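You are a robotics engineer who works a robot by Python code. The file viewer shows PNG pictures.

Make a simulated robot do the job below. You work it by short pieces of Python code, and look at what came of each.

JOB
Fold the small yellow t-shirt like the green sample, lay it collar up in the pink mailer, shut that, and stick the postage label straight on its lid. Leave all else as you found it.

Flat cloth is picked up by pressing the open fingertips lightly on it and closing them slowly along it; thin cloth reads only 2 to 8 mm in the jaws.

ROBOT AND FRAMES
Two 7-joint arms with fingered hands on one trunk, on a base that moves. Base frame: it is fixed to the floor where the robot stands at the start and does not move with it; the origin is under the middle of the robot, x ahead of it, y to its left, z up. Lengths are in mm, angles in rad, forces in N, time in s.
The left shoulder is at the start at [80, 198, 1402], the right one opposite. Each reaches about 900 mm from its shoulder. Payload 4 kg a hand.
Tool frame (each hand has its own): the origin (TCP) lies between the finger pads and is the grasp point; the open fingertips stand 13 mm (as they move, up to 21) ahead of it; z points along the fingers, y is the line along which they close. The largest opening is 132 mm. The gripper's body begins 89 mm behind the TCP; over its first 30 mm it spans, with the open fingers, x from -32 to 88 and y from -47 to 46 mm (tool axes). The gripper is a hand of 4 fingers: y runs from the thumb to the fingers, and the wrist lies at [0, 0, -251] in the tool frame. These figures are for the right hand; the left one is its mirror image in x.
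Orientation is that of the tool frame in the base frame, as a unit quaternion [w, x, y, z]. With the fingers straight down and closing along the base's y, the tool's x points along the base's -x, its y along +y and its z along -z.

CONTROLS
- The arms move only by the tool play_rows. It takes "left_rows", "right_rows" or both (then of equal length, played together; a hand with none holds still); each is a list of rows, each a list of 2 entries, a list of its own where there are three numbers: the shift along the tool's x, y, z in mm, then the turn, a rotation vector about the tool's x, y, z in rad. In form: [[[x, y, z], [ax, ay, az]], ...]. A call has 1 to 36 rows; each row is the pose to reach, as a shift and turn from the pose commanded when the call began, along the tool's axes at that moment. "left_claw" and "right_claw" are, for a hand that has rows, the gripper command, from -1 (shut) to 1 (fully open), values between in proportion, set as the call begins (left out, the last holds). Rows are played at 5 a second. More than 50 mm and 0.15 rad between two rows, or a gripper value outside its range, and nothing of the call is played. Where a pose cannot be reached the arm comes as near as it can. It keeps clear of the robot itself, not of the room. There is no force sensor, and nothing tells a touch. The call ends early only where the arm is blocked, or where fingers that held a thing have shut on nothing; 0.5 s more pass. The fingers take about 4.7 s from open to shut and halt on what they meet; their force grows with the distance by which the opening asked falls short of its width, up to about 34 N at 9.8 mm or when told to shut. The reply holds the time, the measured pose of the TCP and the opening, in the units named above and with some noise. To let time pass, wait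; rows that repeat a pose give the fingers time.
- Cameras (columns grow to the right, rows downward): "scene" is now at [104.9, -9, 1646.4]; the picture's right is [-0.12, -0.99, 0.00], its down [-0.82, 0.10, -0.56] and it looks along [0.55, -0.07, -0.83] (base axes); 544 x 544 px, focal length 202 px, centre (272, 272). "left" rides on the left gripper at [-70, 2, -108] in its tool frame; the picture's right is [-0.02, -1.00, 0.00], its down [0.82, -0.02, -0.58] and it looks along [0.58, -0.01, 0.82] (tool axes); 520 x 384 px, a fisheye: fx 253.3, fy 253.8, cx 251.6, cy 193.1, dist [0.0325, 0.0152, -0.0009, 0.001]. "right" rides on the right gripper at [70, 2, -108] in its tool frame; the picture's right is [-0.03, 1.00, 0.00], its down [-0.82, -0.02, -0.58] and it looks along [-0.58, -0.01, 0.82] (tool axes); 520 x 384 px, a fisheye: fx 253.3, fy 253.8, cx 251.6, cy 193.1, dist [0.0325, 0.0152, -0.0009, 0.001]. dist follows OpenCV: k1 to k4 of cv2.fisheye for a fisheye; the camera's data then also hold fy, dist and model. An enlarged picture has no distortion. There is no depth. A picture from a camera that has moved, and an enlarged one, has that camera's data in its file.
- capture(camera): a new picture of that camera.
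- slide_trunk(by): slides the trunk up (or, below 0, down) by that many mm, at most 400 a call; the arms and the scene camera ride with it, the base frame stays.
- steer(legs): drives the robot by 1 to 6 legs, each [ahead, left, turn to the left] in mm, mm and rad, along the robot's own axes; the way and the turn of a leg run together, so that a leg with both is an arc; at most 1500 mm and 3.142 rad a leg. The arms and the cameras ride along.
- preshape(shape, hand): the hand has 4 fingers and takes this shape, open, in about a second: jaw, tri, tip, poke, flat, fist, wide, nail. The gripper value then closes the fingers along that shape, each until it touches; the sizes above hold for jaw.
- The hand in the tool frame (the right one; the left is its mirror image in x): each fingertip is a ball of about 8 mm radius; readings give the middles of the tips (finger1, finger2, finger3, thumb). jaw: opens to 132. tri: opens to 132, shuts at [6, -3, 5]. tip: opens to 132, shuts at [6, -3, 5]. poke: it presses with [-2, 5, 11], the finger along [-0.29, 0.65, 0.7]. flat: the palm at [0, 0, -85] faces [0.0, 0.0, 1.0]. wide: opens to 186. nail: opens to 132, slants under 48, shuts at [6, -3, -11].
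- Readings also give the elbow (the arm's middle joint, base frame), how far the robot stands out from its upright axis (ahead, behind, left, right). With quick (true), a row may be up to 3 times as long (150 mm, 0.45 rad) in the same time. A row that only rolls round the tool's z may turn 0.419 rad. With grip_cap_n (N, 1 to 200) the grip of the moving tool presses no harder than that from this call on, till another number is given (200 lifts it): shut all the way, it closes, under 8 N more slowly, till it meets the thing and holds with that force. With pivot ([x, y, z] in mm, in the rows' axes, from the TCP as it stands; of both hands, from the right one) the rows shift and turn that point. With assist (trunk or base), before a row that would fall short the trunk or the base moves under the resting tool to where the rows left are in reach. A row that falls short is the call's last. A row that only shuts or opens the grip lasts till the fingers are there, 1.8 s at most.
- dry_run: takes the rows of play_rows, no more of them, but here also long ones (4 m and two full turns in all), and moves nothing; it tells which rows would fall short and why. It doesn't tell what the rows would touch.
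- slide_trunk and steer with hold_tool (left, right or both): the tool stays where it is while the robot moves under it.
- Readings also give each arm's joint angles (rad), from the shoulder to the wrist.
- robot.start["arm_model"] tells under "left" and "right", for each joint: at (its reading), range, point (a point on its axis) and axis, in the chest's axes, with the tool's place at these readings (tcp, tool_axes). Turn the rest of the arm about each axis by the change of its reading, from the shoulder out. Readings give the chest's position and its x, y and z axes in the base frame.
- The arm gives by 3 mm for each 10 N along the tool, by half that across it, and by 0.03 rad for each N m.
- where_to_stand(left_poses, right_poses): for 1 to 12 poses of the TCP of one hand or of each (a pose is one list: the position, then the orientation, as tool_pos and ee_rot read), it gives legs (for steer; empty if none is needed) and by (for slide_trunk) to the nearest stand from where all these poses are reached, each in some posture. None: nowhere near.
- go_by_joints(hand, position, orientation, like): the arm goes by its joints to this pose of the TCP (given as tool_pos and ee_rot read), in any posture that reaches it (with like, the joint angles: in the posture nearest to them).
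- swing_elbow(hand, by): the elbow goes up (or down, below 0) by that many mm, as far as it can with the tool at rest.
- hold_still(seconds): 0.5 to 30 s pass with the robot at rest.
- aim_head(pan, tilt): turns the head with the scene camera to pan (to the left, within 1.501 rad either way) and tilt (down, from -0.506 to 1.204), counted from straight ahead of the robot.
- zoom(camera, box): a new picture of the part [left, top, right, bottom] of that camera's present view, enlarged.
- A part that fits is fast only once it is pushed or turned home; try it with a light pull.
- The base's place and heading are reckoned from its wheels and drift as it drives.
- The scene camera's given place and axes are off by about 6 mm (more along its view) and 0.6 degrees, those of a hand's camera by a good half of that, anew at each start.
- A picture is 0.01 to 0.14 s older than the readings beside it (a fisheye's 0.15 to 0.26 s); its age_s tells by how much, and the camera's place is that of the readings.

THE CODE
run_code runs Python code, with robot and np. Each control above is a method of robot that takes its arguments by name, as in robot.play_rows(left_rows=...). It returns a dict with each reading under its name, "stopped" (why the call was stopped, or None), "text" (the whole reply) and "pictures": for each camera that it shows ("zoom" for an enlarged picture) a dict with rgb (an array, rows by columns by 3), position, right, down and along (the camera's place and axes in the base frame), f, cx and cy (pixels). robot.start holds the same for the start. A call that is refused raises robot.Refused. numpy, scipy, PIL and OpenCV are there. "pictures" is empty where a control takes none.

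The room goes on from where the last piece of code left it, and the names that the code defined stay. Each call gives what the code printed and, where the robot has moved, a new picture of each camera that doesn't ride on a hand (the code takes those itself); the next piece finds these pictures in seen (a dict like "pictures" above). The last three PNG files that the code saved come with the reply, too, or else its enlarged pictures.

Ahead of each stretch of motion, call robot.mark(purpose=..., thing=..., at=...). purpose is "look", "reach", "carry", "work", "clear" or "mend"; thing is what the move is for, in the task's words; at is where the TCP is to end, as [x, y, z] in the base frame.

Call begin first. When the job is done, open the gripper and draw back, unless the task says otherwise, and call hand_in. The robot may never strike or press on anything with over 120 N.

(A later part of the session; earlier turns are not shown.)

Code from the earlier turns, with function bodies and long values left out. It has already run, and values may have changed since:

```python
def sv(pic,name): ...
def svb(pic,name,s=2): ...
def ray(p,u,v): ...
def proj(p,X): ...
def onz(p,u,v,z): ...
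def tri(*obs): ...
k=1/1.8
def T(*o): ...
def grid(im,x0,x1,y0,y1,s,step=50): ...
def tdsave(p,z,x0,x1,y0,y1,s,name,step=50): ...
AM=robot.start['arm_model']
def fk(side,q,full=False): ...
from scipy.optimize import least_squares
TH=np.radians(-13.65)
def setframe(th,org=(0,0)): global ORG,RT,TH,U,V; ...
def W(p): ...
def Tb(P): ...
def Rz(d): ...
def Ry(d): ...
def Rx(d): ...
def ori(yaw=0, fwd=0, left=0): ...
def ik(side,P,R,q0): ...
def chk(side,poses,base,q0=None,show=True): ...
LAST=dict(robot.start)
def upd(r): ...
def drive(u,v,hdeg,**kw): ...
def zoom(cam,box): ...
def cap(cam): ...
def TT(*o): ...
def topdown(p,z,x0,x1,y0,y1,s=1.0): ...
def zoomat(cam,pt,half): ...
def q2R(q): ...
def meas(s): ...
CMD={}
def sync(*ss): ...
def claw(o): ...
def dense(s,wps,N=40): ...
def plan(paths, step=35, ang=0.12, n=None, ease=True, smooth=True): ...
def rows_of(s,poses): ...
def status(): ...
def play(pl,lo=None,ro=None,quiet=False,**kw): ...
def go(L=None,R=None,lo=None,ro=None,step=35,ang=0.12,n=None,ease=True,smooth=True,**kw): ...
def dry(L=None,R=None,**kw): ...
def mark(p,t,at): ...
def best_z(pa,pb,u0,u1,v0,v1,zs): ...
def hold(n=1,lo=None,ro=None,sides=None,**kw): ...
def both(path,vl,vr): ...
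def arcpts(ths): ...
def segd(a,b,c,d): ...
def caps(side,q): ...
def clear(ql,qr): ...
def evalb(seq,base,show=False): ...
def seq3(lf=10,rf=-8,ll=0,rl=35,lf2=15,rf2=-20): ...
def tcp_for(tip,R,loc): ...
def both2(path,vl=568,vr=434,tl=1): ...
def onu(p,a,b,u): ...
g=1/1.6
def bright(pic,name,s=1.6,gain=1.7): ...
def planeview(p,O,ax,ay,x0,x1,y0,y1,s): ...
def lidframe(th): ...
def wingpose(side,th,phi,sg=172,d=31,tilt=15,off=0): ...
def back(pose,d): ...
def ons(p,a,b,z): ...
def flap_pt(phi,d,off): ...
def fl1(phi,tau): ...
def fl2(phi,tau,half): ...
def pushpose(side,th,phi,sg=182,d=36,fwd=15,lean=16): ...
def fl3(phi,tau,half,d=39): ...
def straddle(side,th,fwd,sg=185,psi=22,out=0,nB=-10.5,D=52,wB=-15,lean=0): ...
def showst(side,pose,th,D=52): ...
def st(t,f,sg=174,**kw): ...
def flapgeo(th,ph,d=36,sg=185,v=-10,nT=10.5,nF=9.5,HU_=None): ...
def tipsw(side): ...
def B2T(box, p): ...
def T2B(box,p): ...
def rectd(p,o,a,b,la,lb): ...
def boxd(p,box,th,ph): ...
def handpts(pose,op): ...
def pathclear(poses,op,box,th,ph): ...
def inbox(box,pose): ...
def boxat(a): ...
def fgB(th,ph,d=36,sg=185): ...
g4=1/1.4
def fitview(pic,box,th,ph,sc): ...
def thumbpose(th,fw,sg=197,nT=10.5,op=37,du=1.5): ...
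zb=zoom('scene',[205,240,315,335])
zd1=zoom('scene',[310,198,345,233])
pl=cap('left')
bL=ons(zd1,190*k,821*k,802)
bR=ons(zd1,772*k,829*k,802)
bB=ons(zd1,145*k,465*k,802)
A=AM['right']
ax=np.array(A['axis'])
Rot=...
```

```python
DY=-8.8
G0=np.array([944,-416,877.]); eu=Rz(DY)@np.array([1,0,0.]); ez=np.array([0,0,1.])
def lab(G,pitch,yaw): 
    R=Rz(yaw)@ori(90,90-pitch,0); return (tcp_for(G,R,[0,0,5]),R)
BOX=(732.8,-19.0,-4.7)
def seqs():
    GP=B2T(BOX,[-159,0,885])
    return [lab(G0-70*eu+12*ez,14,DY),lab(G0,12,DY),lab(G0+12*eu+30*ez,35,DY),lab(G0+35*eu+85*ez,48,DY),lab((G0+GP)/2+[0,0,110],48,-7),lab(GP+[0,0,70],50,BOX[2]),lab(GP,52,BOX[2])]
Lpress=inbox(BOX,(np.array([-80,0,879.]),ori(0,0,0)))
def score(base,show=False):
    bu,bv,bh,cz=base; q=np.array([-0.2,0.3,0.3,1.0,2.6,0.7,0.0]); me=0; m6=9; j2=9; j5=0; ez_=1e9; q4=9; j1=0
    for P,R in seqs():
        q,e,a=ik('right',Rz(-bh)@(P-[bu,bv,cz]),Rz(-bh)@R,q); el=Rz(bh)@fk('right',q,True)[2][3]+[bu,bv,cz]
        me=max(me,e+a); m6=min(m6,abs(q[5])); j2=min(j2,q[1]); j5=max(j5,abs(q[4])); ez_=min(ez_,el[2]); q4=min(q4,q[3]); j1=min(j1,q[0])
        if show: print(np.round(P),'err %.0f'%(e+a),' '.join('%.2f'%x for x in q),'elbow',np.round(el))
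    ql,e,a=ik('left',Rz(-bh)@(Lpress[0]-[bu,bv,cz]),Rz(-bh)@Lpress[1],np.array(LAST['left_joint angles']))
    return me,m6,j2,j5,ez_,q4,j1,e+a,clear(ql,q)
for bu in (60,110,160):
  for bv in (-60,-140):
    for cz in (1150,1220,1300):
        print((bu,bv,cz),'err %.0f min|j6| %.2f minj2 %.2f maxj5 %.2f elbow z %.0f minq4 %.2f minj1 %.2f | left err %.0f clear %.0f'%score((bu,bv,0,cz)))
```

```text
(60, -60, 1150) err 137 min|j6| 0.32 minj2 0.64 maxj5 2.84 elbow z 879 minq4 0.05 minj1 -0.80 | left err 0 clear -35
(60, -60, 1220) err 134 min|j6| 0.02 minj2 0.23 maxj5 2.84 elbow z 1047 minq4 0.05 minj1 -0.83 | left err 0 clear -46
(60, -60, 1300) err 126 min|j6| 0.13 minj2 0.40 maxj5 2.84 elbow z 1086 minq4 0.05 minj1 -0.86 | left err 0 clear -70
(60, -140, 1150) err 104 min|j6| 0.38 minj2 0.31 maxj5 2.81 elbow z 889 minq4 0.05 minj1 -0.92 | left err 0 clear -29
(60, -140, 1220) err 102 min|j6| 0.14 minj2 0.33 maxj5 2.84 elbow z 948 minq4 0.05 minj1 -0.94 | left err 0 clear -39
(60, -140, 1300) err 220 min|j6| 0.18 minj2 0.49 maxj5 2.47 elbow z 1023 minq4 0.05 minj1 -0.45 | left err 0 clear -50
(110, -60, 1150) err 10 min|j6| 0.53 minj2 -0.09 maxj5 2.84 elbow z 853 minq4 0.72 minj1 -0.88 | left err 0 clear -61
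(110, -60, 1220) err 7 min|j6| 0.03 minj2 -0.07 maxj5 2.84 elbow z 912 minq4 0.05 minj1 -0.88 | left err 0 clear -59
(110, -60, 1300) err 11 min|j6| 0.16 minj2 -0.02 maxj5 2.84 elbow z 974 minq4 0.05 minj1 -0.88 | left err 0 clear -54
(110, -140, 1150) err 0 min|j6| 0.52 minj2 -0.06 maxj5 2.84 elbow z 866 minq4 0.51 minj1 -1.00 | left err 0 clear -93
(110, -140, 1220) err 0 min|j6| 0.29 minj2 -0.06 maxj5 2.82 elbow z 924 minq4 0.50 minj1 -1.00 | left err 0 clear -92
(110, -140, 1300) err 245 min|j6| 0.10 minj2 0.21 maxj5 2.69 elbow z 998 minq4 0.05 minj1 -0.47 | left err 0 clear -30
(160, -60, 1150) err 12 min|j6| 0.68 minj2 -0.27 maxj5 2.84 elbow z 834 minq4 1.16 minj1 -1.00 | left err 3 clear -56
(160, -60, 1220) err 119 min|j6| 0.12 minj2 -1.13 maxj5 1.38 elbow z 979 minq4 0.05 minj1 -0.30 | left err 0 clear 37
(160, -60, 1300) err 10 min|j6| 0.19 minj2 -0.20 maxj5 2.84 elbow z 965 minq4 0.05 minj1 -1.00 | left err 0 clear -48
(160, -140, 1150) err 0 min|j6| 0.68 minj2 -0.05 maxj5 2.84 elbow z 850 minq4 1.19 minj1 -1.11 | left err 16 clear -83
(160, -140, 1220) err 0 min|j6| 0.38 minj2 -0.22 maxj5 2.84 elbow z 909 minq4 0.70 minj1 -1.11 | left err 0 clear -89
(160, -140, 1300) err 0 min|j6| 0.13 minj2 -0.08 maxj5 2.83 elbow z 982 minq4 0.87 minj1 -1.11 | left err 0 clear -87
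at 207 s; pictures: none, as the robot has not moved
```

```python
def ik2(side,P,R,q0):
    rg=np.array(AM[side]['range']); lo_=rg[:,0]+.05; hi_=rg[:,1]-.05; hi_[4]=2.75; lo_[5]=0.1; lo_[3]=0.25
    def f(q):
        p,r=fk(side,q); return np.r_[p-P,200*Rot.from_matrix(r@R.T).as_rotvec(),0.3*(q-q0)]
    s=least_squares(f,np.clip(q0,lo_+.01,hi_-.01),bounds=(lo_,hi_))
    e=f(s.x); return s.x,np.linalg.norm(e[:3])+np.degrees(np.linalg.norm(e[3:6])/200)
def pickseq(pt=15): return [lab(G0-90*eu+50*ez,30,DY),lab(G0-50*eu+10*ez,pt+2,DY),lab(G0,pt,DY),lab(G0+12*eu+30*ez,35,DY),lab(G0+35*eu+85*ez,46,DY)]
def score2(base,pt=15,show=False):
    bu,bv,bh,cz=base; q=np.array([-0.2,-0.1,0.7,1.3,2.4,1.0,-0.3]); out=[]
    for P,R in pickseq(pt):
        q,e=ik2('right',Rz(-bh)@(P-[bu,bv,cz]),Rz(-bh)@R,q); el=Rz(bh)@fk('right',q,True)[2][3]+[bu,bv,cz]
        out.append(np.r_[e,q,el])
        if show: print(np.round(P),'err %.0f'%e,' '.join('%.2f'%x for x in q),'elbow',np.round(el))
    o=np.array(out); return o[:,0].max(),o[:,6].min(),o[:,5].max(),o[:,4].min(),o[:,10].min(),o[o[:,10].argmin(),8]
for bu in (90,130):
  for bv in (-150,-220,-290):
    for cz in (1180,1230,1280):
        print((bu,bv,cz),'err %.0f minj6 %.2f maxj5 %.2f minq4 %.2f elbow z %.0f at u %.0f'%score2((bu,bv,0,cz)))
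sc=cap('scene'); bright(sc,'s.png',1.8,1.3)
```

```text
(90, -150, 1180) err 0 minj6 0.29 maxj5 2.75 minq4 0.38 elbow z 939 at u 351
(90, -150, 1230) err 2 minj6 0.25 maxj5 2.75 minq4 0.63 elbow z 974 at u 340
(90, -150, 1280) err 6 minj6 0.13 maxj5 2.75 minq4 0.48 elbow z 993 at u 335
(90, -220, 1180) err 0 minj6 0.52 maxj5 2.66 minq4 0.38 elbow z 919 at u 349
(90, -220, 1230) err 0 minj6 0.38 maxj5 2.69 minq4 0.38 elbow z 959 at u 346
(90, -220, 1280) err 1 minj6 0.26 maxj5 2.72 minq4 0.33 elbow z 1003 at u 349
(90, -290, 1180) err 0 minj6 0.59 maxj5 2.58 minq4 0.35 elbow z 924 at u 356
(90, -290, 1230) err 0 minj6 0.48 maxj5 2.60 minq4 0.33 elbow z 964 at u 354
(90, -290, 1280) err 6 minj6 0.40 maxj5 2.62 minq4 0.25 elbow z 1009 at u 357
(130, -150, 1180) err 2 minj6 0.62 maxj5 2.75 minq4 1.19 elbow z 875 at u 358
(130, -150, 1230) err 1 minj6 0.27 maxj5 2.75 minq4 0.59 elbow z 959 at u 344
(130, -150, 1280) err 3 minj6 0.22 maxj5 2.75 minq4 0.88 elbow z 987 at u 336
(130, -220, 1180) err 0 minj6 0.60 maxj5 2.62 minq4 0.59 elbow z 902 at u 353
(130, -220, 1230) err 0 minj6 0.46 maxj5 2.64 minq4 0.61 elbow z 942 at u 347
(130, -220, 1280) err 0 minj6 0.34 maxj5 2.66 minq4 0.64 elbow z 985 at u 348
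(130, -290, 1180) err 0 minj6 0.67 maxj5 2.51 minq4 0.57 elbow z 906 at u 360
(130, -290, 1230) err 0 minj6 0.56 maxj5 2.54 minq4 0.58 elbow z 946 at u 356
(130, -290, 1280) err 0 minj6 0.46 maxj5 2.57 minq4 0.57 elbow z 989 at u 356
at 207 s; pictures: s.png
```

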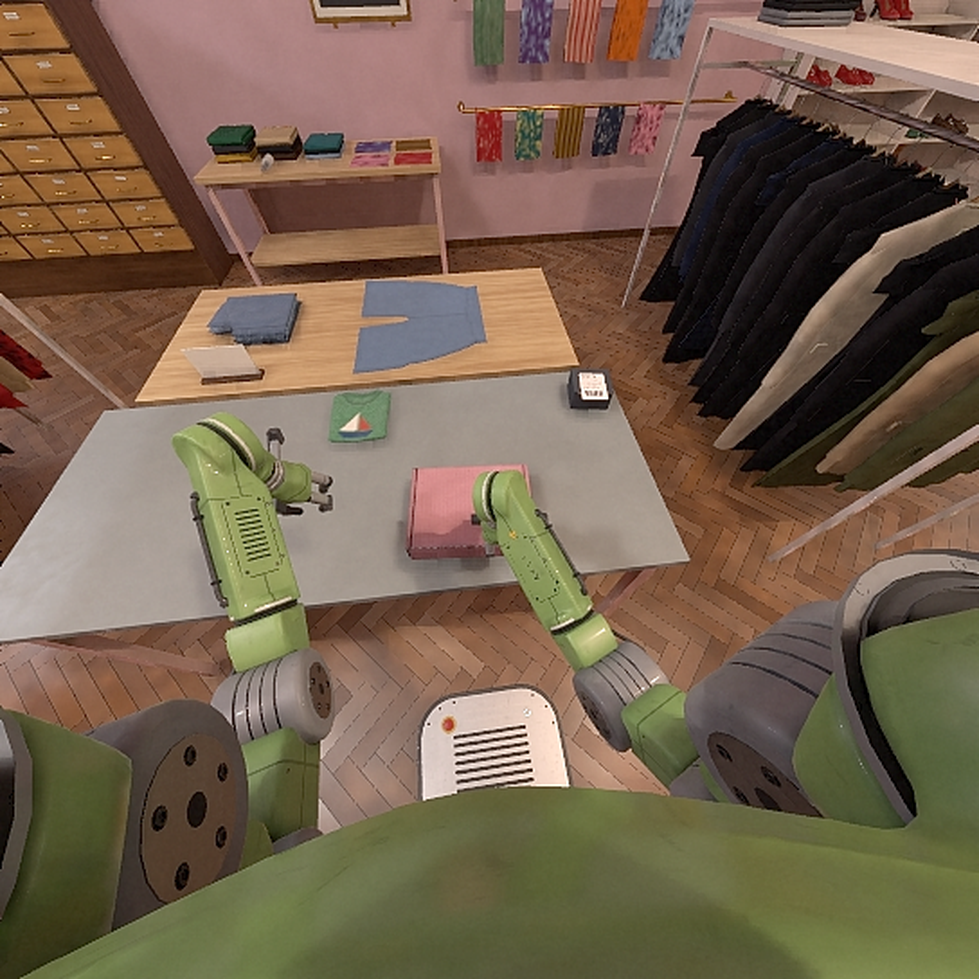

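```python
print('rack foot',ons(sc,775*k,558*k,0))
mark('reach','postage label',G0)
drive(130,-250,0); sync()
r=upd(robot.slide_trunk(by=-142,hold_tool='both')); print(r['stopped'],r['chest position']); sync(); status()
x,y,h=LAST['robot x, y, heading']; b_=Tb([x,y,0]); BASE=(b_[0],b_[1],np.degrees(h-TH),LAST['chest position'][2]); print(BASE)
sc=cap('scene'); print(proj(sc,W(G0)))
```

```text
rack foot [  670.5 -1442.2     0. ]
base [ 128.9 -246.     0. ] 0.7011538300433948 None
None [69.6, -268.5, 1351.3]
left at [ 643.7   49.4 1041.3] d [0. 0. 0.] ang 0.0 open 28.9 tips [[-17.1, 23.1, 5.3], [18.1, 22.1, 4.6], [17.9, -23.5, 4.7], [-18.3, -23.1, 4.7]] q [0.244, -0.452, 1.515, 1.066, 2.379, 2.29, -2.608]
right at [ 597.4 -307.9  909.8] d [0. 0. 0.] ang 0.0 open 38.1 tips [[18.4, 26.1, 5.4], [-18.1, 26.0, 4.4], [-17.8, -27.6, 4.4], [19.0, -26.3, 4.6]] q [-0.391, -0.361, 0.897, 1.436, 2.262, 2.185, -0.305]
(np.float64(132.50101967898064), np.float64(-240.93619442506017), np.float64(0.3573791529649006), 1351.3)
[289.  231.8]
at 212 s; pictures: scene
```

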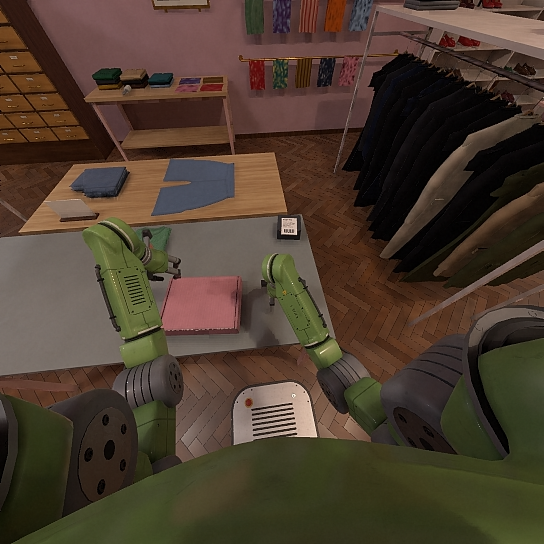

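```python
print(r['text'][:900])
zd2=zoom('scene',[269,208,309,248]); bright(zd2,'d.png',1.8,1.5)
```

```text
clock: 212.2
left_tool_pos: [637.2, -103.9, 1041.3]
left_ee_rot: [0.157, 0.106, 0.982, -0.016]
left_opening: 28.9
left_shape: jaw
left_fingertips: [[-17.1, 23.1, 5.3], [18.1, 22.1, 4.6], [17.9, -23.5, 4.7], [-18.3, -23.1, 4.7]]
left_joint angles: [0.244, -0.452, 1.515, 1.066, 2.379, 2.29, -2.608]
left_elbow: [280.0, -93.0, 1150.0]
right_tool_pos: [507.9, -440.2, 909.8]
right_ee_rot: [0.072, -0.577, 0.808, -0.097]
right_opening: 38.1
right_shape: jaw
right_fingertips: [[18.4, 26.1, 5.4], [-18.1, 26.0, 4.4], [-17.8, -27.6, 4.4], [19.0, -26.3, 4.6]]
right_joint angles: [-0.391, -0.361, 0.897, 1.436, 2.262, 2.185, -0.305]
right_elbow: [158.0, -470.0, 1068.0]
right hand out of reach, approached as far as the arm can: row 1
trunk travel left (down, up): [-761.0, 79.0]
robot x, y, heading: [71.9, -265.4, -0.232]
stands out: [570.0, 280.0, 350.0, 290.0]
chest position: [69.6, -268.5, 1351.3]
che
at 212 s; pictures: d.png
```

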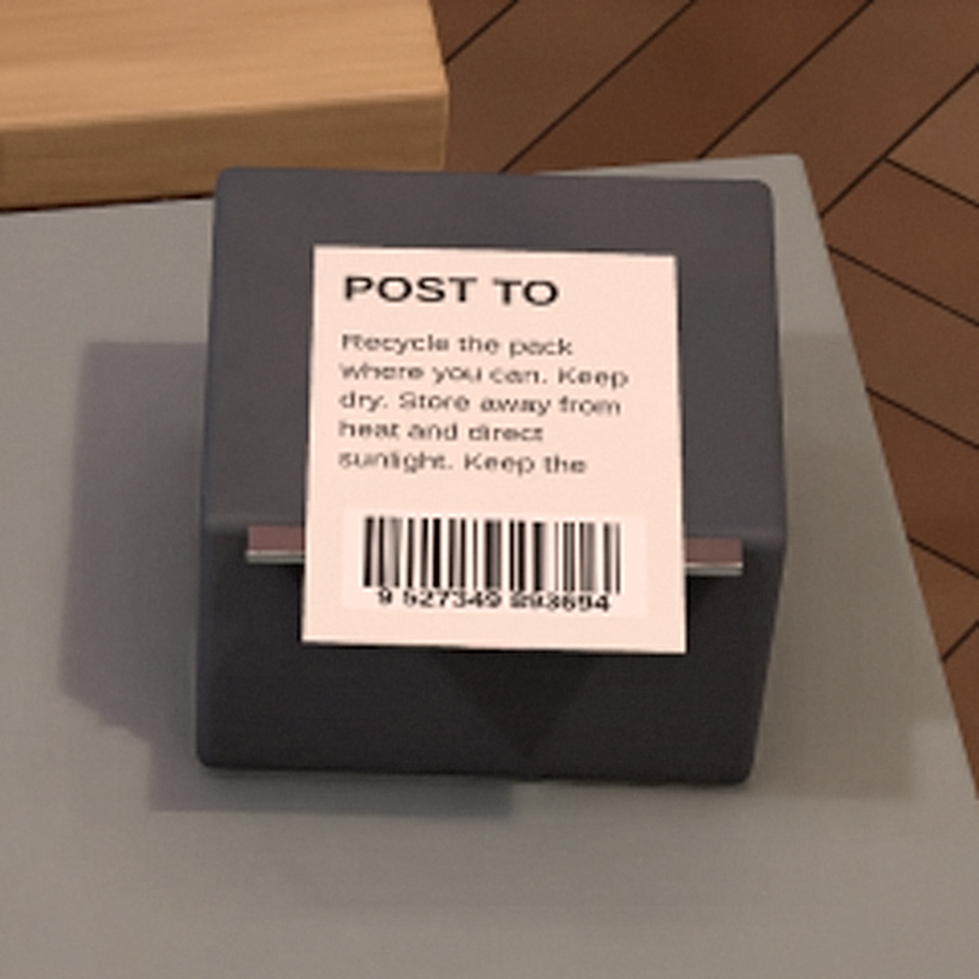

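```python
c1=[(384,661),(785,668),(704,271),(323,265)]; c2=[(302,641),(686,654),(677,255),(315,245)]
for a,b in zip(c1,c2): print(TT((zd1,a[0]*k,a[1]*k),(zd2,b[0]*k,b[1]*k)), ons(zd2,b[0]*k,b[1]*k,877))
print('base',ons(zd2,197*k,767*k,802),ons(zd2,749*k,783*k,802))
for z in (872,877,882): print(z,ons(zd2,203*k,523*k,z),ons(zd2,785*k,540*k,z))
for cz in (1240,1270,1300): 
    print(cz); score2((BASE[0],BASE[1],BASE[2],cz),15,True)
```

```text
(array([ 933.9, -375.5,  877.7]), [1.7, 1.7]) [ 932.2 -375.8  877. ]
(array([ 922.3, -451.5,  877.6]), [1.9, 1.9]) [ 920.2 -451.7  877. ]
(array([1037.5, -470.5,  877.9]), [1.8, 1.8]) [1035.9 -470.7  877. ]
(array([1049.3, -394.2,  877.6]), [1.7, 1.7]) [1047.4 -394.3  877. ]
base [ 970.  -360.9  802. ] [ 952.3 -479.2  802. ]
872 [ 972.4 -360.9  872. ] [ 954.5 -479.   872. ]
877 [ 967.3 -360.2  877. ] [ 949.5 -477.4  877. ]
882 [ 962.2 -359.4  882. ] [ 944.6 -475.9  882. ]
1240
[ 851. -402.  930.] err 0 -0.16 -0.01 0.71 1.28 2.50 1.15 0.04 elbow [ 345. -416.  967.]
[ 890. -408.  888.] err 0 -0.15 0.11 0.45 1.17 2.39 0.63 0.45 elbow [ 349. -417.  950.]
[ 939. -415.  878.] err 0 -0.12 0.34 0.29 0.98 2.29 0.47 0.64 elbow [ 395. -416.  967.]
[ 952. -417.  910.] err 0 -0.09 0.47 0.47 0.86 2.60 1.02 0.05 elbow [ 444. -415. 1020.]
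[ 975. -421.  966.] err 0 -0.07 0.78 0.44 0.63 2.60 1.30 -0.12 elbow [ 500. -417. 1097.]
1270
[ 851. -402.  930.] err 0 -0.16 -0.01 0.65 1.26 2.51 1.06 0.10 elbow [ 339. -417.  990.]
[ 890. -408.  888.] err 0 -0.15 0.14 0.37 1.13 2.32 0.55 0.57 elbow [ 349. -417.  975.]
[ 939. -415.  878.] err 0 -0.12 0.40 0.18 0.95 2.15 0.40 0.83 elbow [ 399. -415.  994.]
[ 952. -417.  910.] err 0 -0.09 0.49 0.38 0.86 2.61 0.94 0.10 elbow [ 443. -416. 1042.]
[ 975. -421.  966.] err 0 -0.07 0.78 0.37 0.64 2.62 1.23 -0.08 elbow [ 498. -417. 1115.]
1300
[ 851. -402.  930.] err 0 -0.16 -0.00 0.60 1.23 2.51 0.97 0.16 elbow [ 335. -418. 1014.]
[ 890. -408.  888.] err 0 -0.15 0.19 0.27 1.09 2.22 0.48 0.72 elbow [ 351. -417. 1002.]
[ 939. -415.  878.] err 0 -0.12 0.49 0.03 0.90 1.91 0.34 1.12 elbow [ 405. -414. 1024.]
[ 952. -417.  910.] err 0 -0.09 0.53 0.27 0.85 2.61 0.85 0.15 elbow [ 443. -416. 1065.]
[ 975. -421.  966.] err 0 -0.07 0.79 0.28 0.66 2.64 1.15 -0.04 elbow [ 496. -417. 1134.]
at 212 s; pictures: none, as the robot has not moved
```

```python
DY=-9.2; eu=Rz(DY)@np.array([1,0,0.]); G0=np.array([939,-416,877.5])
mark('reach','postage label',G0)
mid=lab(G0-135*eu+185*ez,38,DY)
print(dry(None,[mid]))
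go(R=[(np.array([640,-325,965.]),ori(84,24,0)),mid],ro=40,step=42,ang=0.13)
r=upd(robot.slide_trunk(by=-100)); print(r['stopped'],r['chest position']); sync(); status()
x,y,h=LAST['robot x, y, heading']; b_=Tb([x,y,0]); BASE=(b_[0],b_[1],np.degrees(h-TH),LAST['chest position'][2]); print(BASE)
pre=lab(G0-62*eu+10*ez,17,DY)
print(dry(None,[lab(G0-95*eu+40*ez,26,DY),pre,lab(G0,15,DY),lab(G0+12*eu+30*ez,35,DY),lab(G0+35*eu+85*ez,46,DY)]))
prA=cap('right'); bright(prA,'r.png',1.8,1.2)
```

```text
9 every row is in reach
right fingertips at the last pose, as now bent (base frame): [[668.0, -584.0, 1042.0], [682.0, -551.0, 1042.0], [712.0, -563.0, 1084.0], [698.0, -597.0, 1084.0]]
None
t 214.3 rows 8
left at [ 643.7   49.3 1041.3] d [ 0.  -0.1  0. ] ang 0.0 open 28.9 tips [[-17.1, 23.1, 5.3], [18.1, 22.1, 4.6], [17.9, -23.5, 4.7], [-18.3, -23.1, 4.7]] q [0.244, -0.456, 1.517, 1.068, 2.379, 2.29, -2.608]
right at [ 802.3 -394.4 1065.5] d [ 0.5 -0.6 -0.1] ang 0.1 open 40.8 tips [[17.8, 27.7, 5.1], [-17.6, 28.1, 5.7], [-17.8, -27.6, 4.4], [19.2, -28.3, 4.3]] q [-0.185, -0.047, 0.756, 1.463, 2.396, 1.552, -0.152]
None [69.7, -268.7, 1252.8]
left at [643.5  49.5 942.5] d [0. 0. 0.] ang 0.0 open 28.9 tips [[-17.1, 23.1, 5.3], [18.1, 22.1, 4.6], [17.9, -23.5, 4.7], [-18.3, -23.1, 4.7]] q [0.244, -0.452, 1.511, 1.072, 2.379, 2.29, -2.609]
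right at [ 801.2 -394.3  966.7] d [0. 0. 0.] ang 0.0 open 40.8 tips [[17.8, 27.7, 5.1], [-17.6, 28.1, 5.7], [-17.8, -27.6, 4.4], [19.2, -28.3, 4.3]] q [-0.187, -0.051, 0.752, 1.466, 2.396, 1.548, -0.15]
(np.float64(132.50101967898064), np.float64(-240.93619442506017), np.float64(0.3573791529649006), 1252.8)
11 every row is in reach
right fingertips at the last pose, as now bent (base frame): [[821.0, -648.0, 942.0], [835.0, -615.0, 942.0], [872.0, -630.0, 980.0], [858.0, -665.0, 981.0]]
None
at 216 s; pictures: scene, r.png
```

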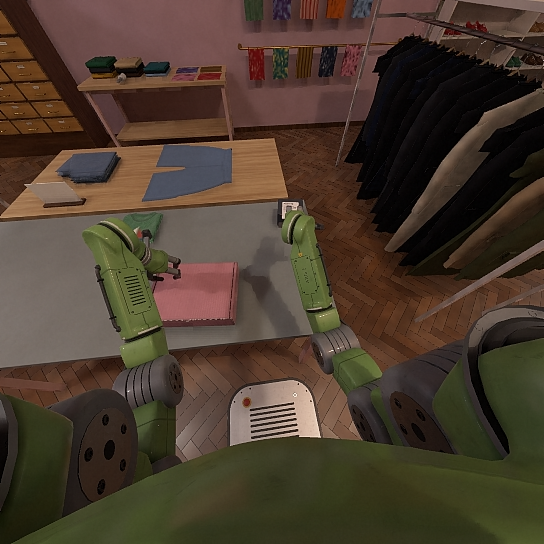

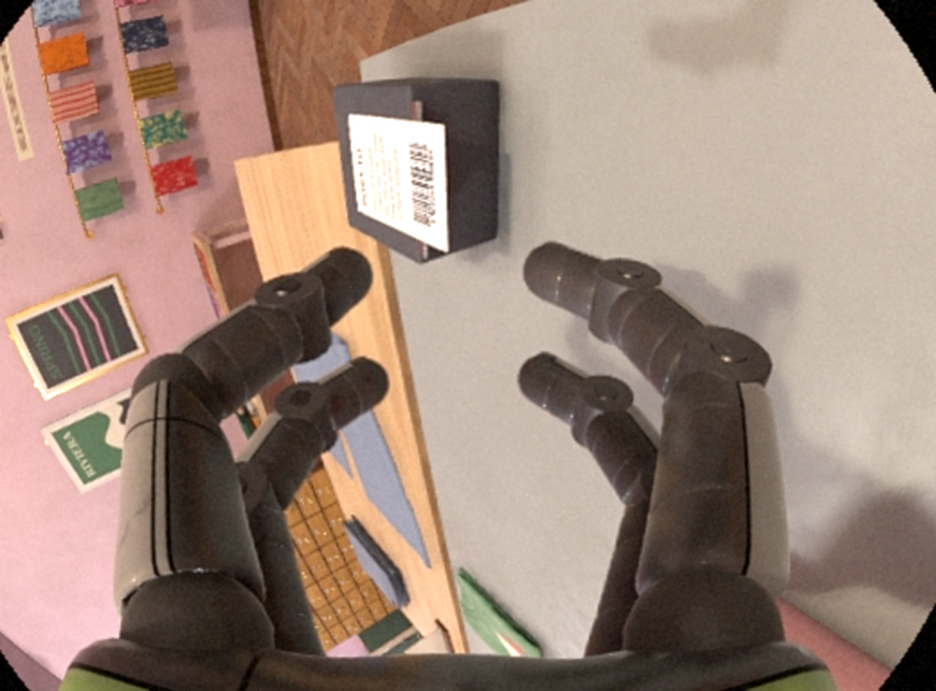

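```python
zA=zoom('right',[170,30,300,160]); bright(zA,'a.png',1.6,1.0)
go(R=[lab(G0-95*eu+40*ez,26,DY),pre],n=6)
prB=cap('right'); bright(prB,'r.png',1.8,1.0)
zB=zoom('right',[170,60,350,240]); bright(zB,'b.png',1.6,1.0)
```

```text
t 217.6 rows 6
left at [643.7  49.4 941.8] d [ 0.2 -0.  -0.7] ang 0.0 open 28.9 tips [[-17.1, 23.1, 5.3], [18.1, 22.1, 4.6], [17.9, -23.5, 4.7], [-18.3, -23.1, 4.7]] q [0.244, -0.454, 1.51, 1.073, 2.379, 2.29, -2.608]
right at [ 873.9 -404.5  888. ] d [ 0.9  0.8 -1. ] ang 0.2 open 40.8 tips [[17.8, 27.7, 5.1], [-17.6, 28.1, 5.7], [-17.8, -27.6, 4.4], [19.2, -28.3, 4.3]] q [-0.164, 0.103, 0.349, 1.279, 2.344, 0.658, 0.489]
at 218 s; pictures: scene, a.png, r.png, b.png
```

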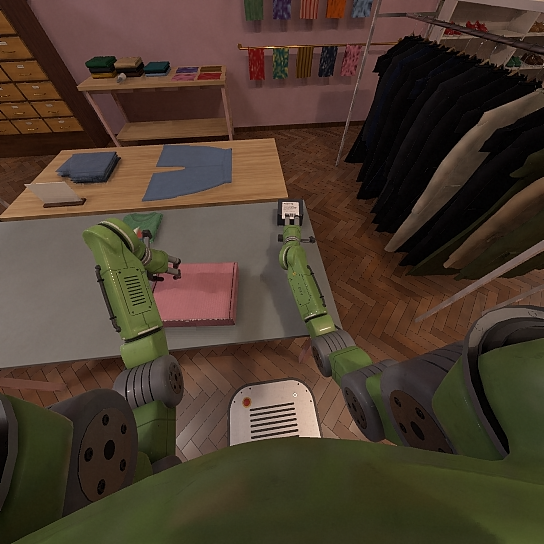

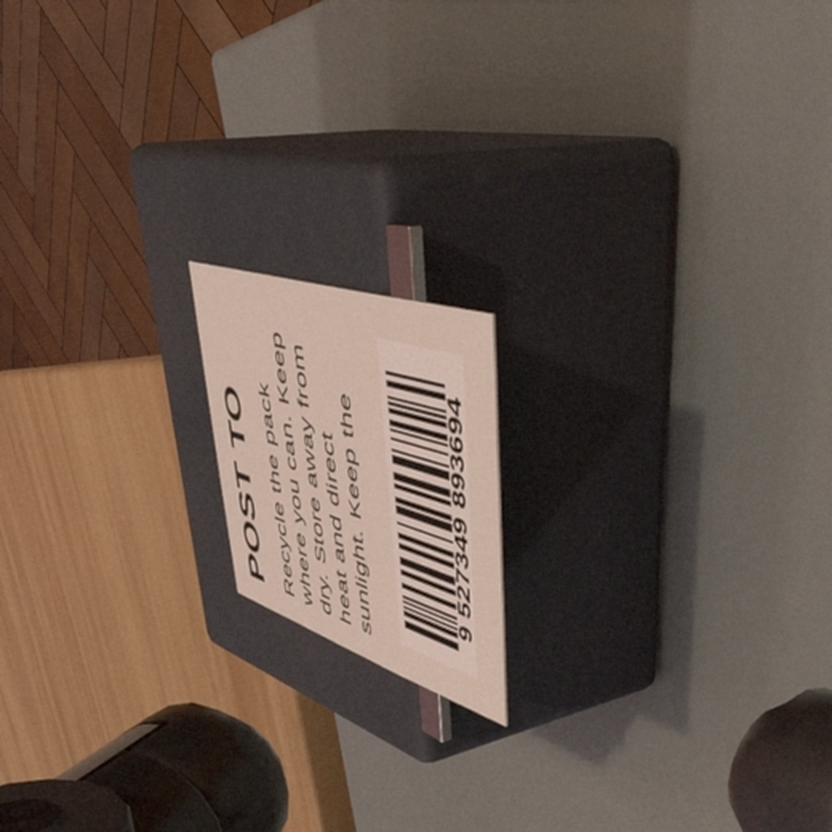

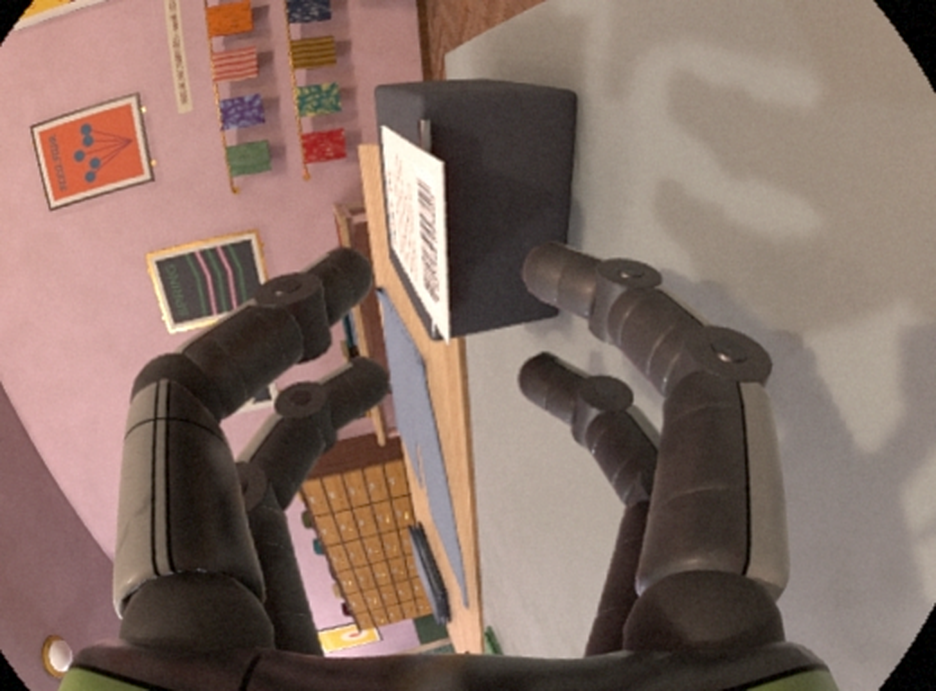

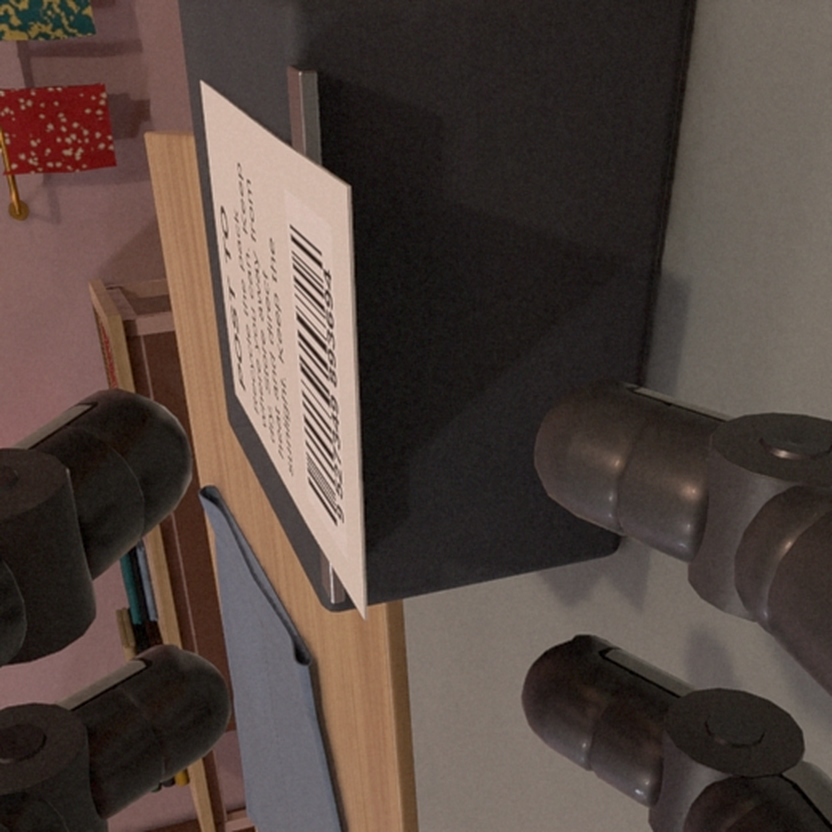

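```python
cA=[(507,726),(495,313),(189,261),(238,592)]; cB=[(365,617),(350,185),(201,80),(233,385)]
zd3=zoom('scene',[270,194,312,236]); bright(zd3,'d.png',1.6,1.5)
for a,b,c in zip(cA,cB,c2):
    print(TT((zA,a[0]*g,a[1]*g),(zB,b[0]*g,b[1]*g)),'| with scene',TT((zA,a[0]*g,a[1]*g),(zB,b[0]*g,b[1]*g),(zd2,c[0]*k,c[1]*k))[0], '| A on 877',ons(zA,a[0]*g,a[1]*g,877.5)[:2])
print('bar',TT((zA,412*g,226*g),(zB,302*g,70*g)),TT((zA,443*g,740*g),(zB,333*g,602*g)))
print('foot',ons(zA,677*g,145*g,802),ons(zA,654*g,686*g,802))
print('tips',np.array(tipsw('right')))
for (x,y) in [(125,455),(600,455),(165,710),(585,700)]: pass
p,R=meas('right')
for t in LAST['right_fingertips']: print(t,proj(zB,W(p+R@np.array(t)))*1.6)
```

```text
(array([ 930.3, -371.4,  874.2]), [0.2, 0.2]) | with scene [ 929.3 -373.3  876.2] | A on 877 [ 925.5 -372.9]
(array([ 917.3, -447.9,  874. ]), [0.3, 0.3]) | with scene [ 920.1 -449.2  874. ] | A on 877 [ 912.7 -448.2]
(array([1029.8, -466.9,  876.8]), [0.3, 0.3]) | with scene [1035.1 -468.3  876. ] | A on 877 [1028.4 -467.1]
(array([1042.3, -392.1,  877.2]), [1.0, 1.0]) | with scene [1045.1 -392.4  877.1] | A on 877 [1041.1 -391.3]
bar (array([ 939.4, -463.9,  874.3]), [0.2, 0.2]) (array([ 955.3, -364.2,  874.8]), [0.1, 0.1])
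foot [ 944.4 -474.1  802. ] [ 964.8 -356.7  802. ]
tips [[ 867.8 -421.4  860. ]
 [ 874.  -386.6  859.5]
 [ 889.  -389.   913.1]
 [ 883.1 -425.5  913.7]]
[17.8, 27.7, 5.1] [594.6 427.9]
[-17.6, 28.1, 5.7] [572.1 662. ]
[-17.8, -27.6, 4.4] [171.2 677.9]
[19.2, -28.3, 4.3] [121.  432.1]
at 218 s; pictures: d.png
```

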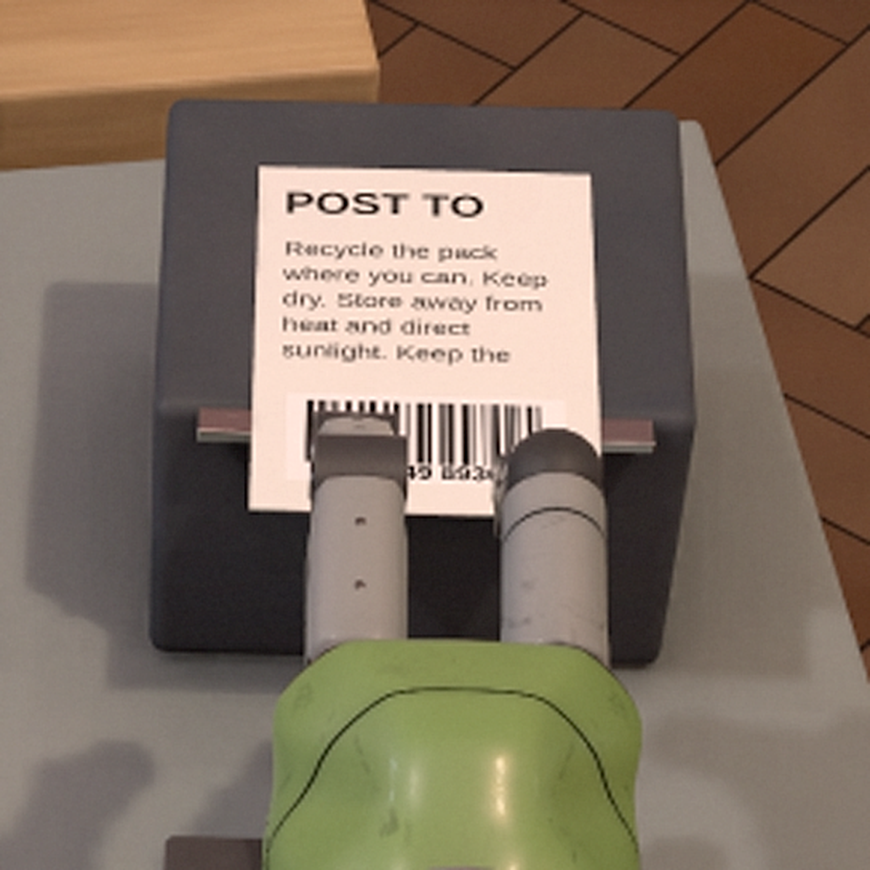

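```python
DY=-9.4; eu=Rz(DY)@np.array([1,0,0.]); G0=np.array([925,-413,875.])+12.5*eu
mark('reach','postage label',lab(G0,12,DY)[0])
go(R=[lab(G0-25*eu+1*ez,13,DY),lab(G0,12,DY)],ro=22,n=5)
zC=zoom('right',[170,100,350,280]); bright(zC,'b.png',1.6,1.0)
zd3=zoom('scene',[270,194,312,236]); bright(zd3,'d.png',1.4,1.5)
```

```text
t 219.2 rows 5
left at [643.5  49.5 941.9] d [ 0.   0.  -0.6] ang 0.0 open 28.9 tips [[-17.1, 23.1, 5.3], [18.1, 22.1, 4.6], [17.9, -23.5, 4.7], [-18.3, -23.1, 4.7]] q [0.244, -0.456, 1.511, 1.073, 2.379, 2.29, -2.609]
right at [ 932.7 -413.7  874.2] d [ 0.2  0.6 -1.8] ang 0.5 open 21.3 tips [[17.7, 18.8, 5.4], [-18.3, 18.2, 5.0], [-18.3, -18.3, 5.6], [18.5, -19.1, 5.7]] q [-0.129, 0.384, 0.133, 1.042, 2.065, 0.421, 0.897]
at 219 s; pictures: scene, b.png, d.png
```

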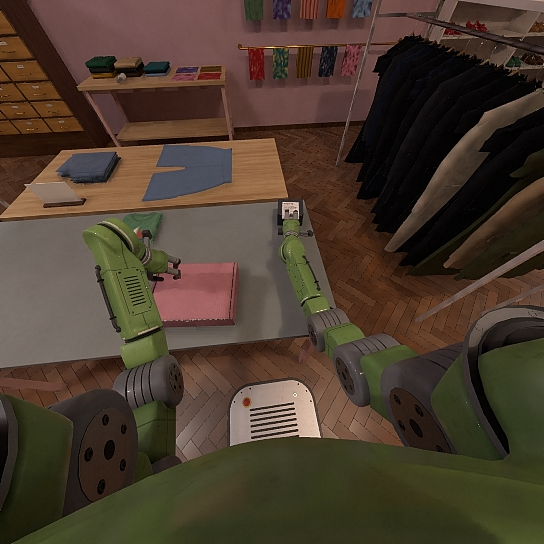

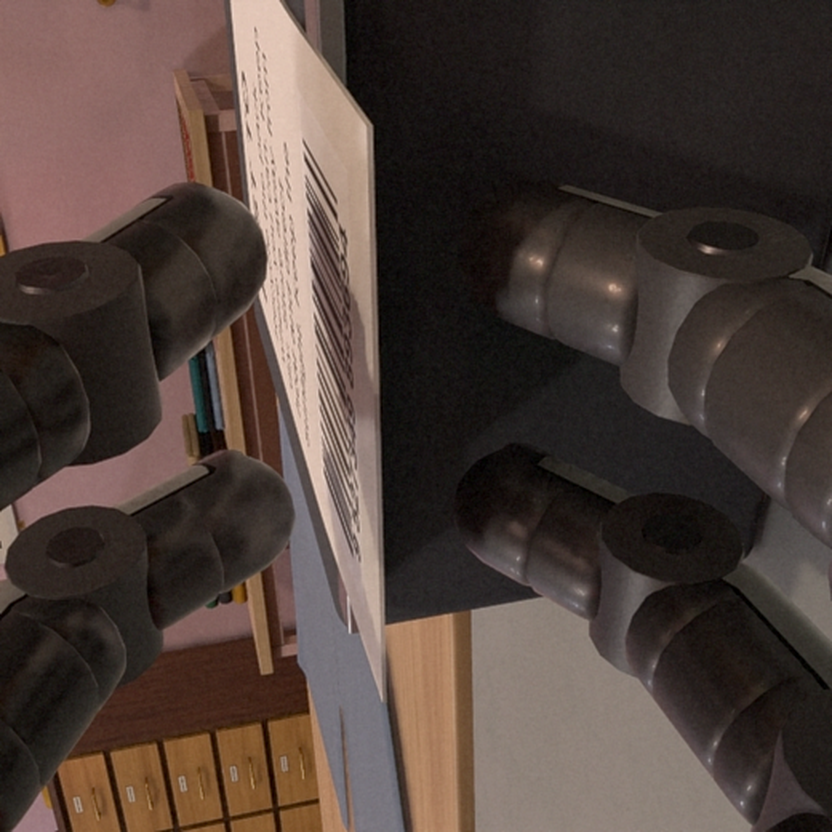

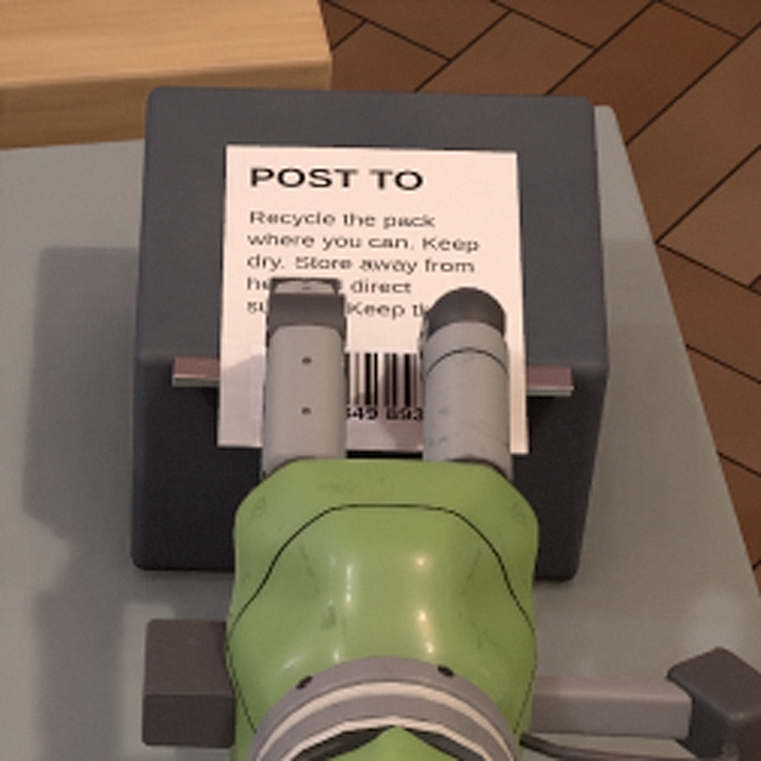

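```python
p,R=meas('right')
a=TT((zA,507*g,726*g),(zC,386*g,700*g)); b=TT((zA,495*g,313*g),(zC,372*g,125*g)); print(a,b)
print('in tool',R.T@(a[0]-p),R.T@(b[0]-p))
mark('reach','postage label (pinch)',p)
p0,R0=CMD['right']
go(R=[(p0+[0,0,1.5],R0)],ro=0,n=6,grip_cap_n=12)
zC2=zoom('right',[170,100,350,280]); bright(zC2,'b.png',1.6,1.0)
zd3=zoom('scene',[270,194,312,236]); bright(zd3,'d.png',1.4,1.5)
```

```text
(array([ 927.1, -371.7,  875.6]), [0.8, 0.8]) (array([ 915.7, -447.7,  875. ]), [0.5, 0.5])
in tool [-40.5   1.2 -12.3] [ 36.3   1.7 -11.1]
t 221.1 rows 6
left at [643.6  49.3 941.8] d [ 0.1 -0.2 -0.7] ang 0.0 open 28.9 tips [[-17.1, 23.1, 5.3], [18.1, 22.1, 4.6], [17.9, -23.5, 4.7], [-18.3, -23.1, 4.7]] q [0.244, -0.456, 1.51, 1.073, 2.381, 2.29, -2.609]
right at [ 933.6 -414.2  876.9] d [ 1.1  0.1 -0.6] ang 0.3 open 0.0 tips [[17.4, 5.2, 3.9], [-18.4, 6.3, 3.7], [-17.6, -6.1, 3.5], [19.1, -4.9, 5.2]] q [-0.129, 0.386, 0.136, 1.044, 2.066, 0.422, 0.892]
at 221 s; pictures: scene, b.png, d.png
```

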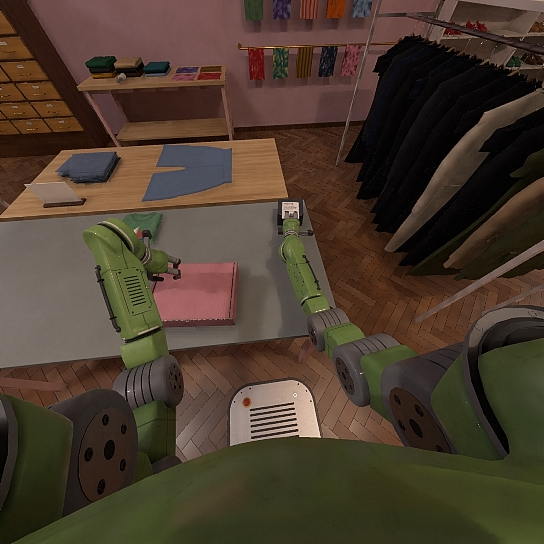

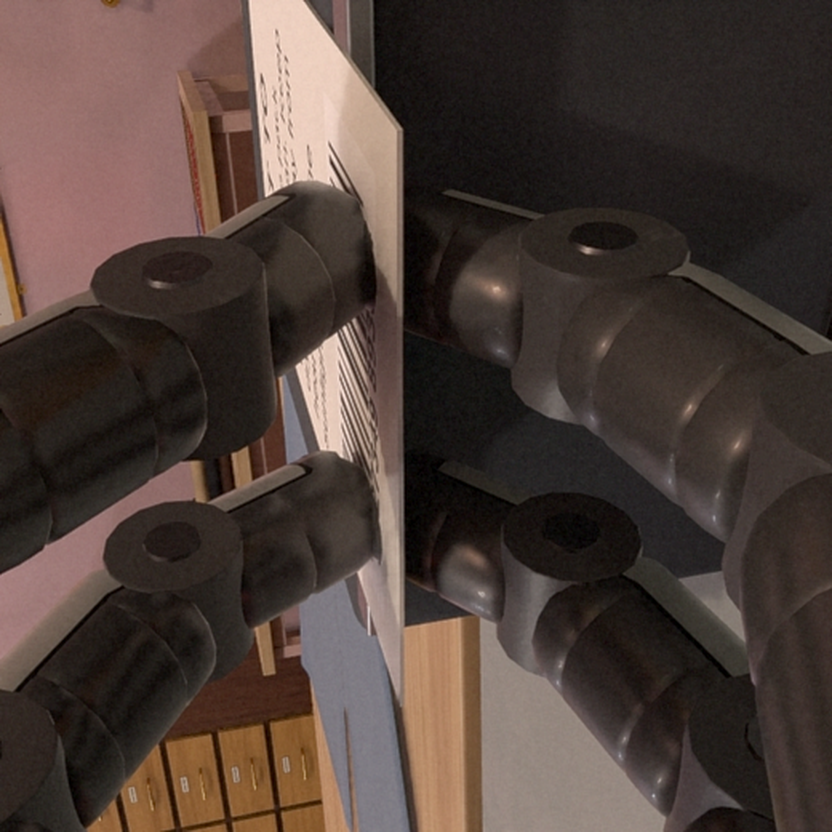

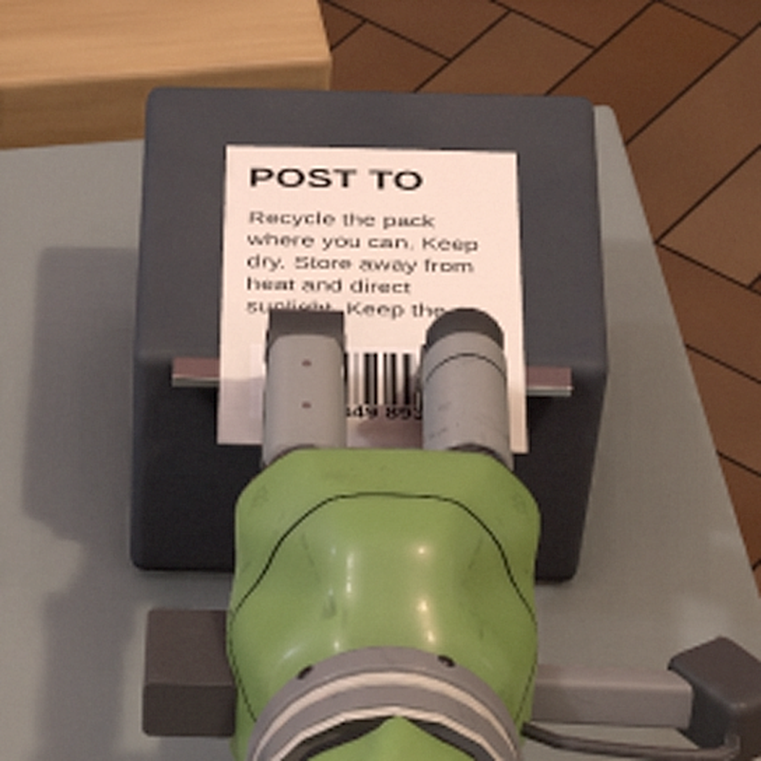

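```python
G1=G0+[0,0,1.5]
mark('work','postage label (peel off)',lab(G1+30*eu+85*ez,46,DY)[0])
go(R=[lab(G1+3*eu+16*ez,21,DY)],n=3)
zC3=zoom('right',[150,40,370,260]); bright(zC3,'b.png',1.6,1.0)
zd3=zoom('scene',[270,194,312,236]); bright(zd3,'d.png',1.4,1.5)
```

```text
t 222.0 rows 3
left at [643.5  49.5 941.9] d [ 0.   0.  -0.6] ang 0.0 open 28.9 tips [[-17.1, 23.1, 5.3], [18.1, 22.1, 4.6], [17.9, -23.5, 4.7], [-18.3, -23.1, 4.7]] q [0.244, -0.456, 1.51, 1.073, 2.379, 2.29, -2.609]
right at [ 935.9 -414.7  893.3] d [ 0.2  0.  -1. ] ang 0.3 open 0.0 tips [[17.4, 5.2, 3.9], [-18.0, 4.8, 3.7], [-17.6, -6.1, 3.5], [19.1, -4.9, 5.2]] q [-0.12, 0.335, 0.335, 1.012, 2.429, 0.648, 0.421]
at 222 s; pictures: scene, b.png, d.png
```

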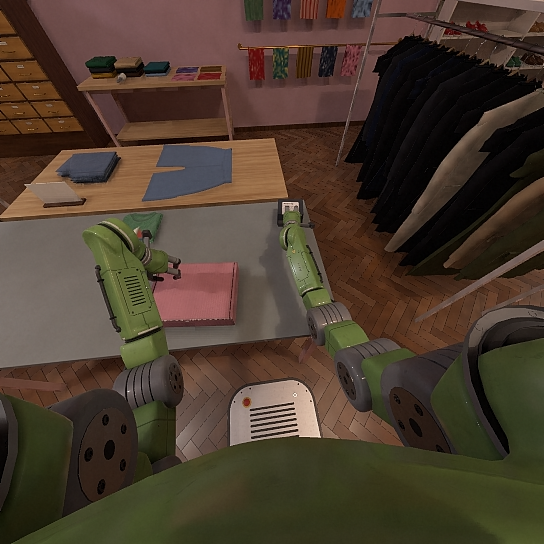

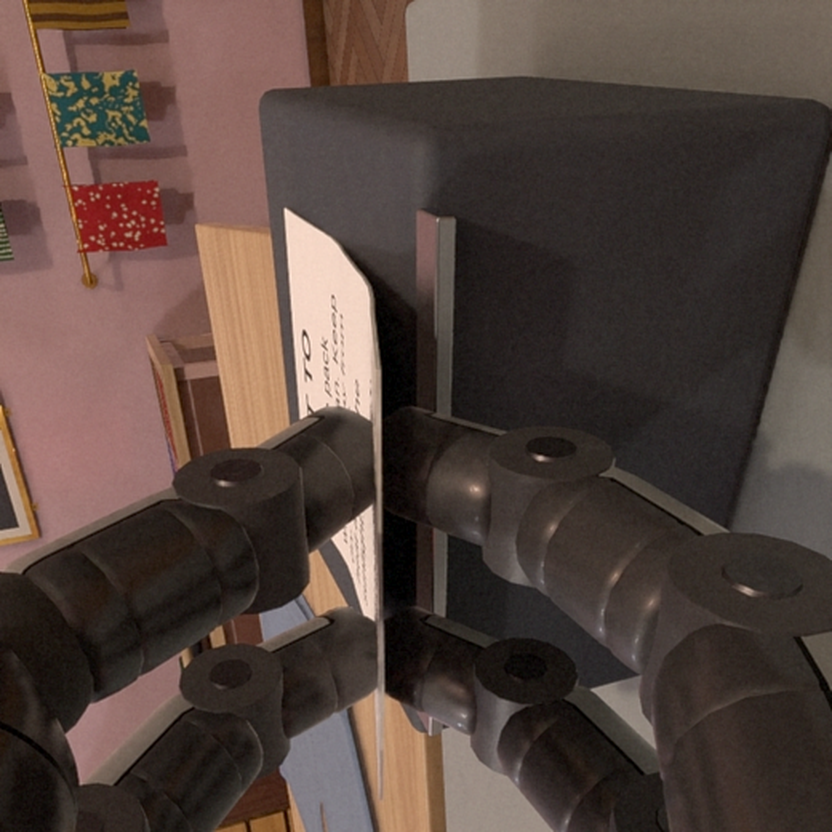

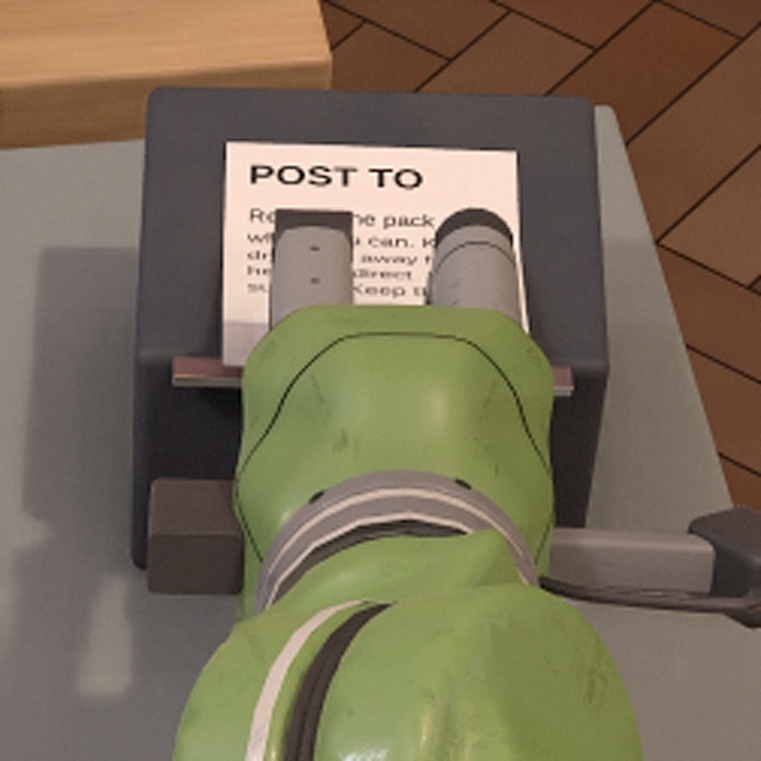

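```python
go(R=[lab(G1+10*eu+42*ez,32,DY),lab(G1+24*eu+80*ez,42,DY),lab(G1+26*eu+118*ez,45,DY)],n=8)
prC=cap('right'); bright(prC,'r.png',1.8,1.0)
zC3=zoom('right',[150,40,370,260]); bright(zC3,'b.png',1.6,1.0)
zd3=zoom('scene',[260,170,325,235]); bright(zd3,'d.png',1.4,1.5)
```

```text
t 224.0 rows 8
left at [643.6  49.5 941.8] d [ 0.1  0.  -0.7] ang 0.0 open 28.9 tips [[-17.1, 23.1, 5.3], [18.1, 22.1, 4.6], [17.9, -23.5, 4.7], [-18.3, -23.1, 4.7]] q [0.244, -0.457, 1.511, 1.075, 2.379, 2.29, -2.609]
right at [ 959.9 -418.7  997.4] d [ 0.4  0.  -0.6] ang 0.2 open 0.0 tips [[17.4, 5.2, 3.9], [-18.0, 4.8, 3.7], [-17.6, -6.1, 3.5], [19.1, -4.9, 5.2]] q [-0.08, 0.684, 0.529, 0.737, 2.545, 1.403, -0.145]
at 224 s; pictures: scene, r.png, b.png, d.png
```

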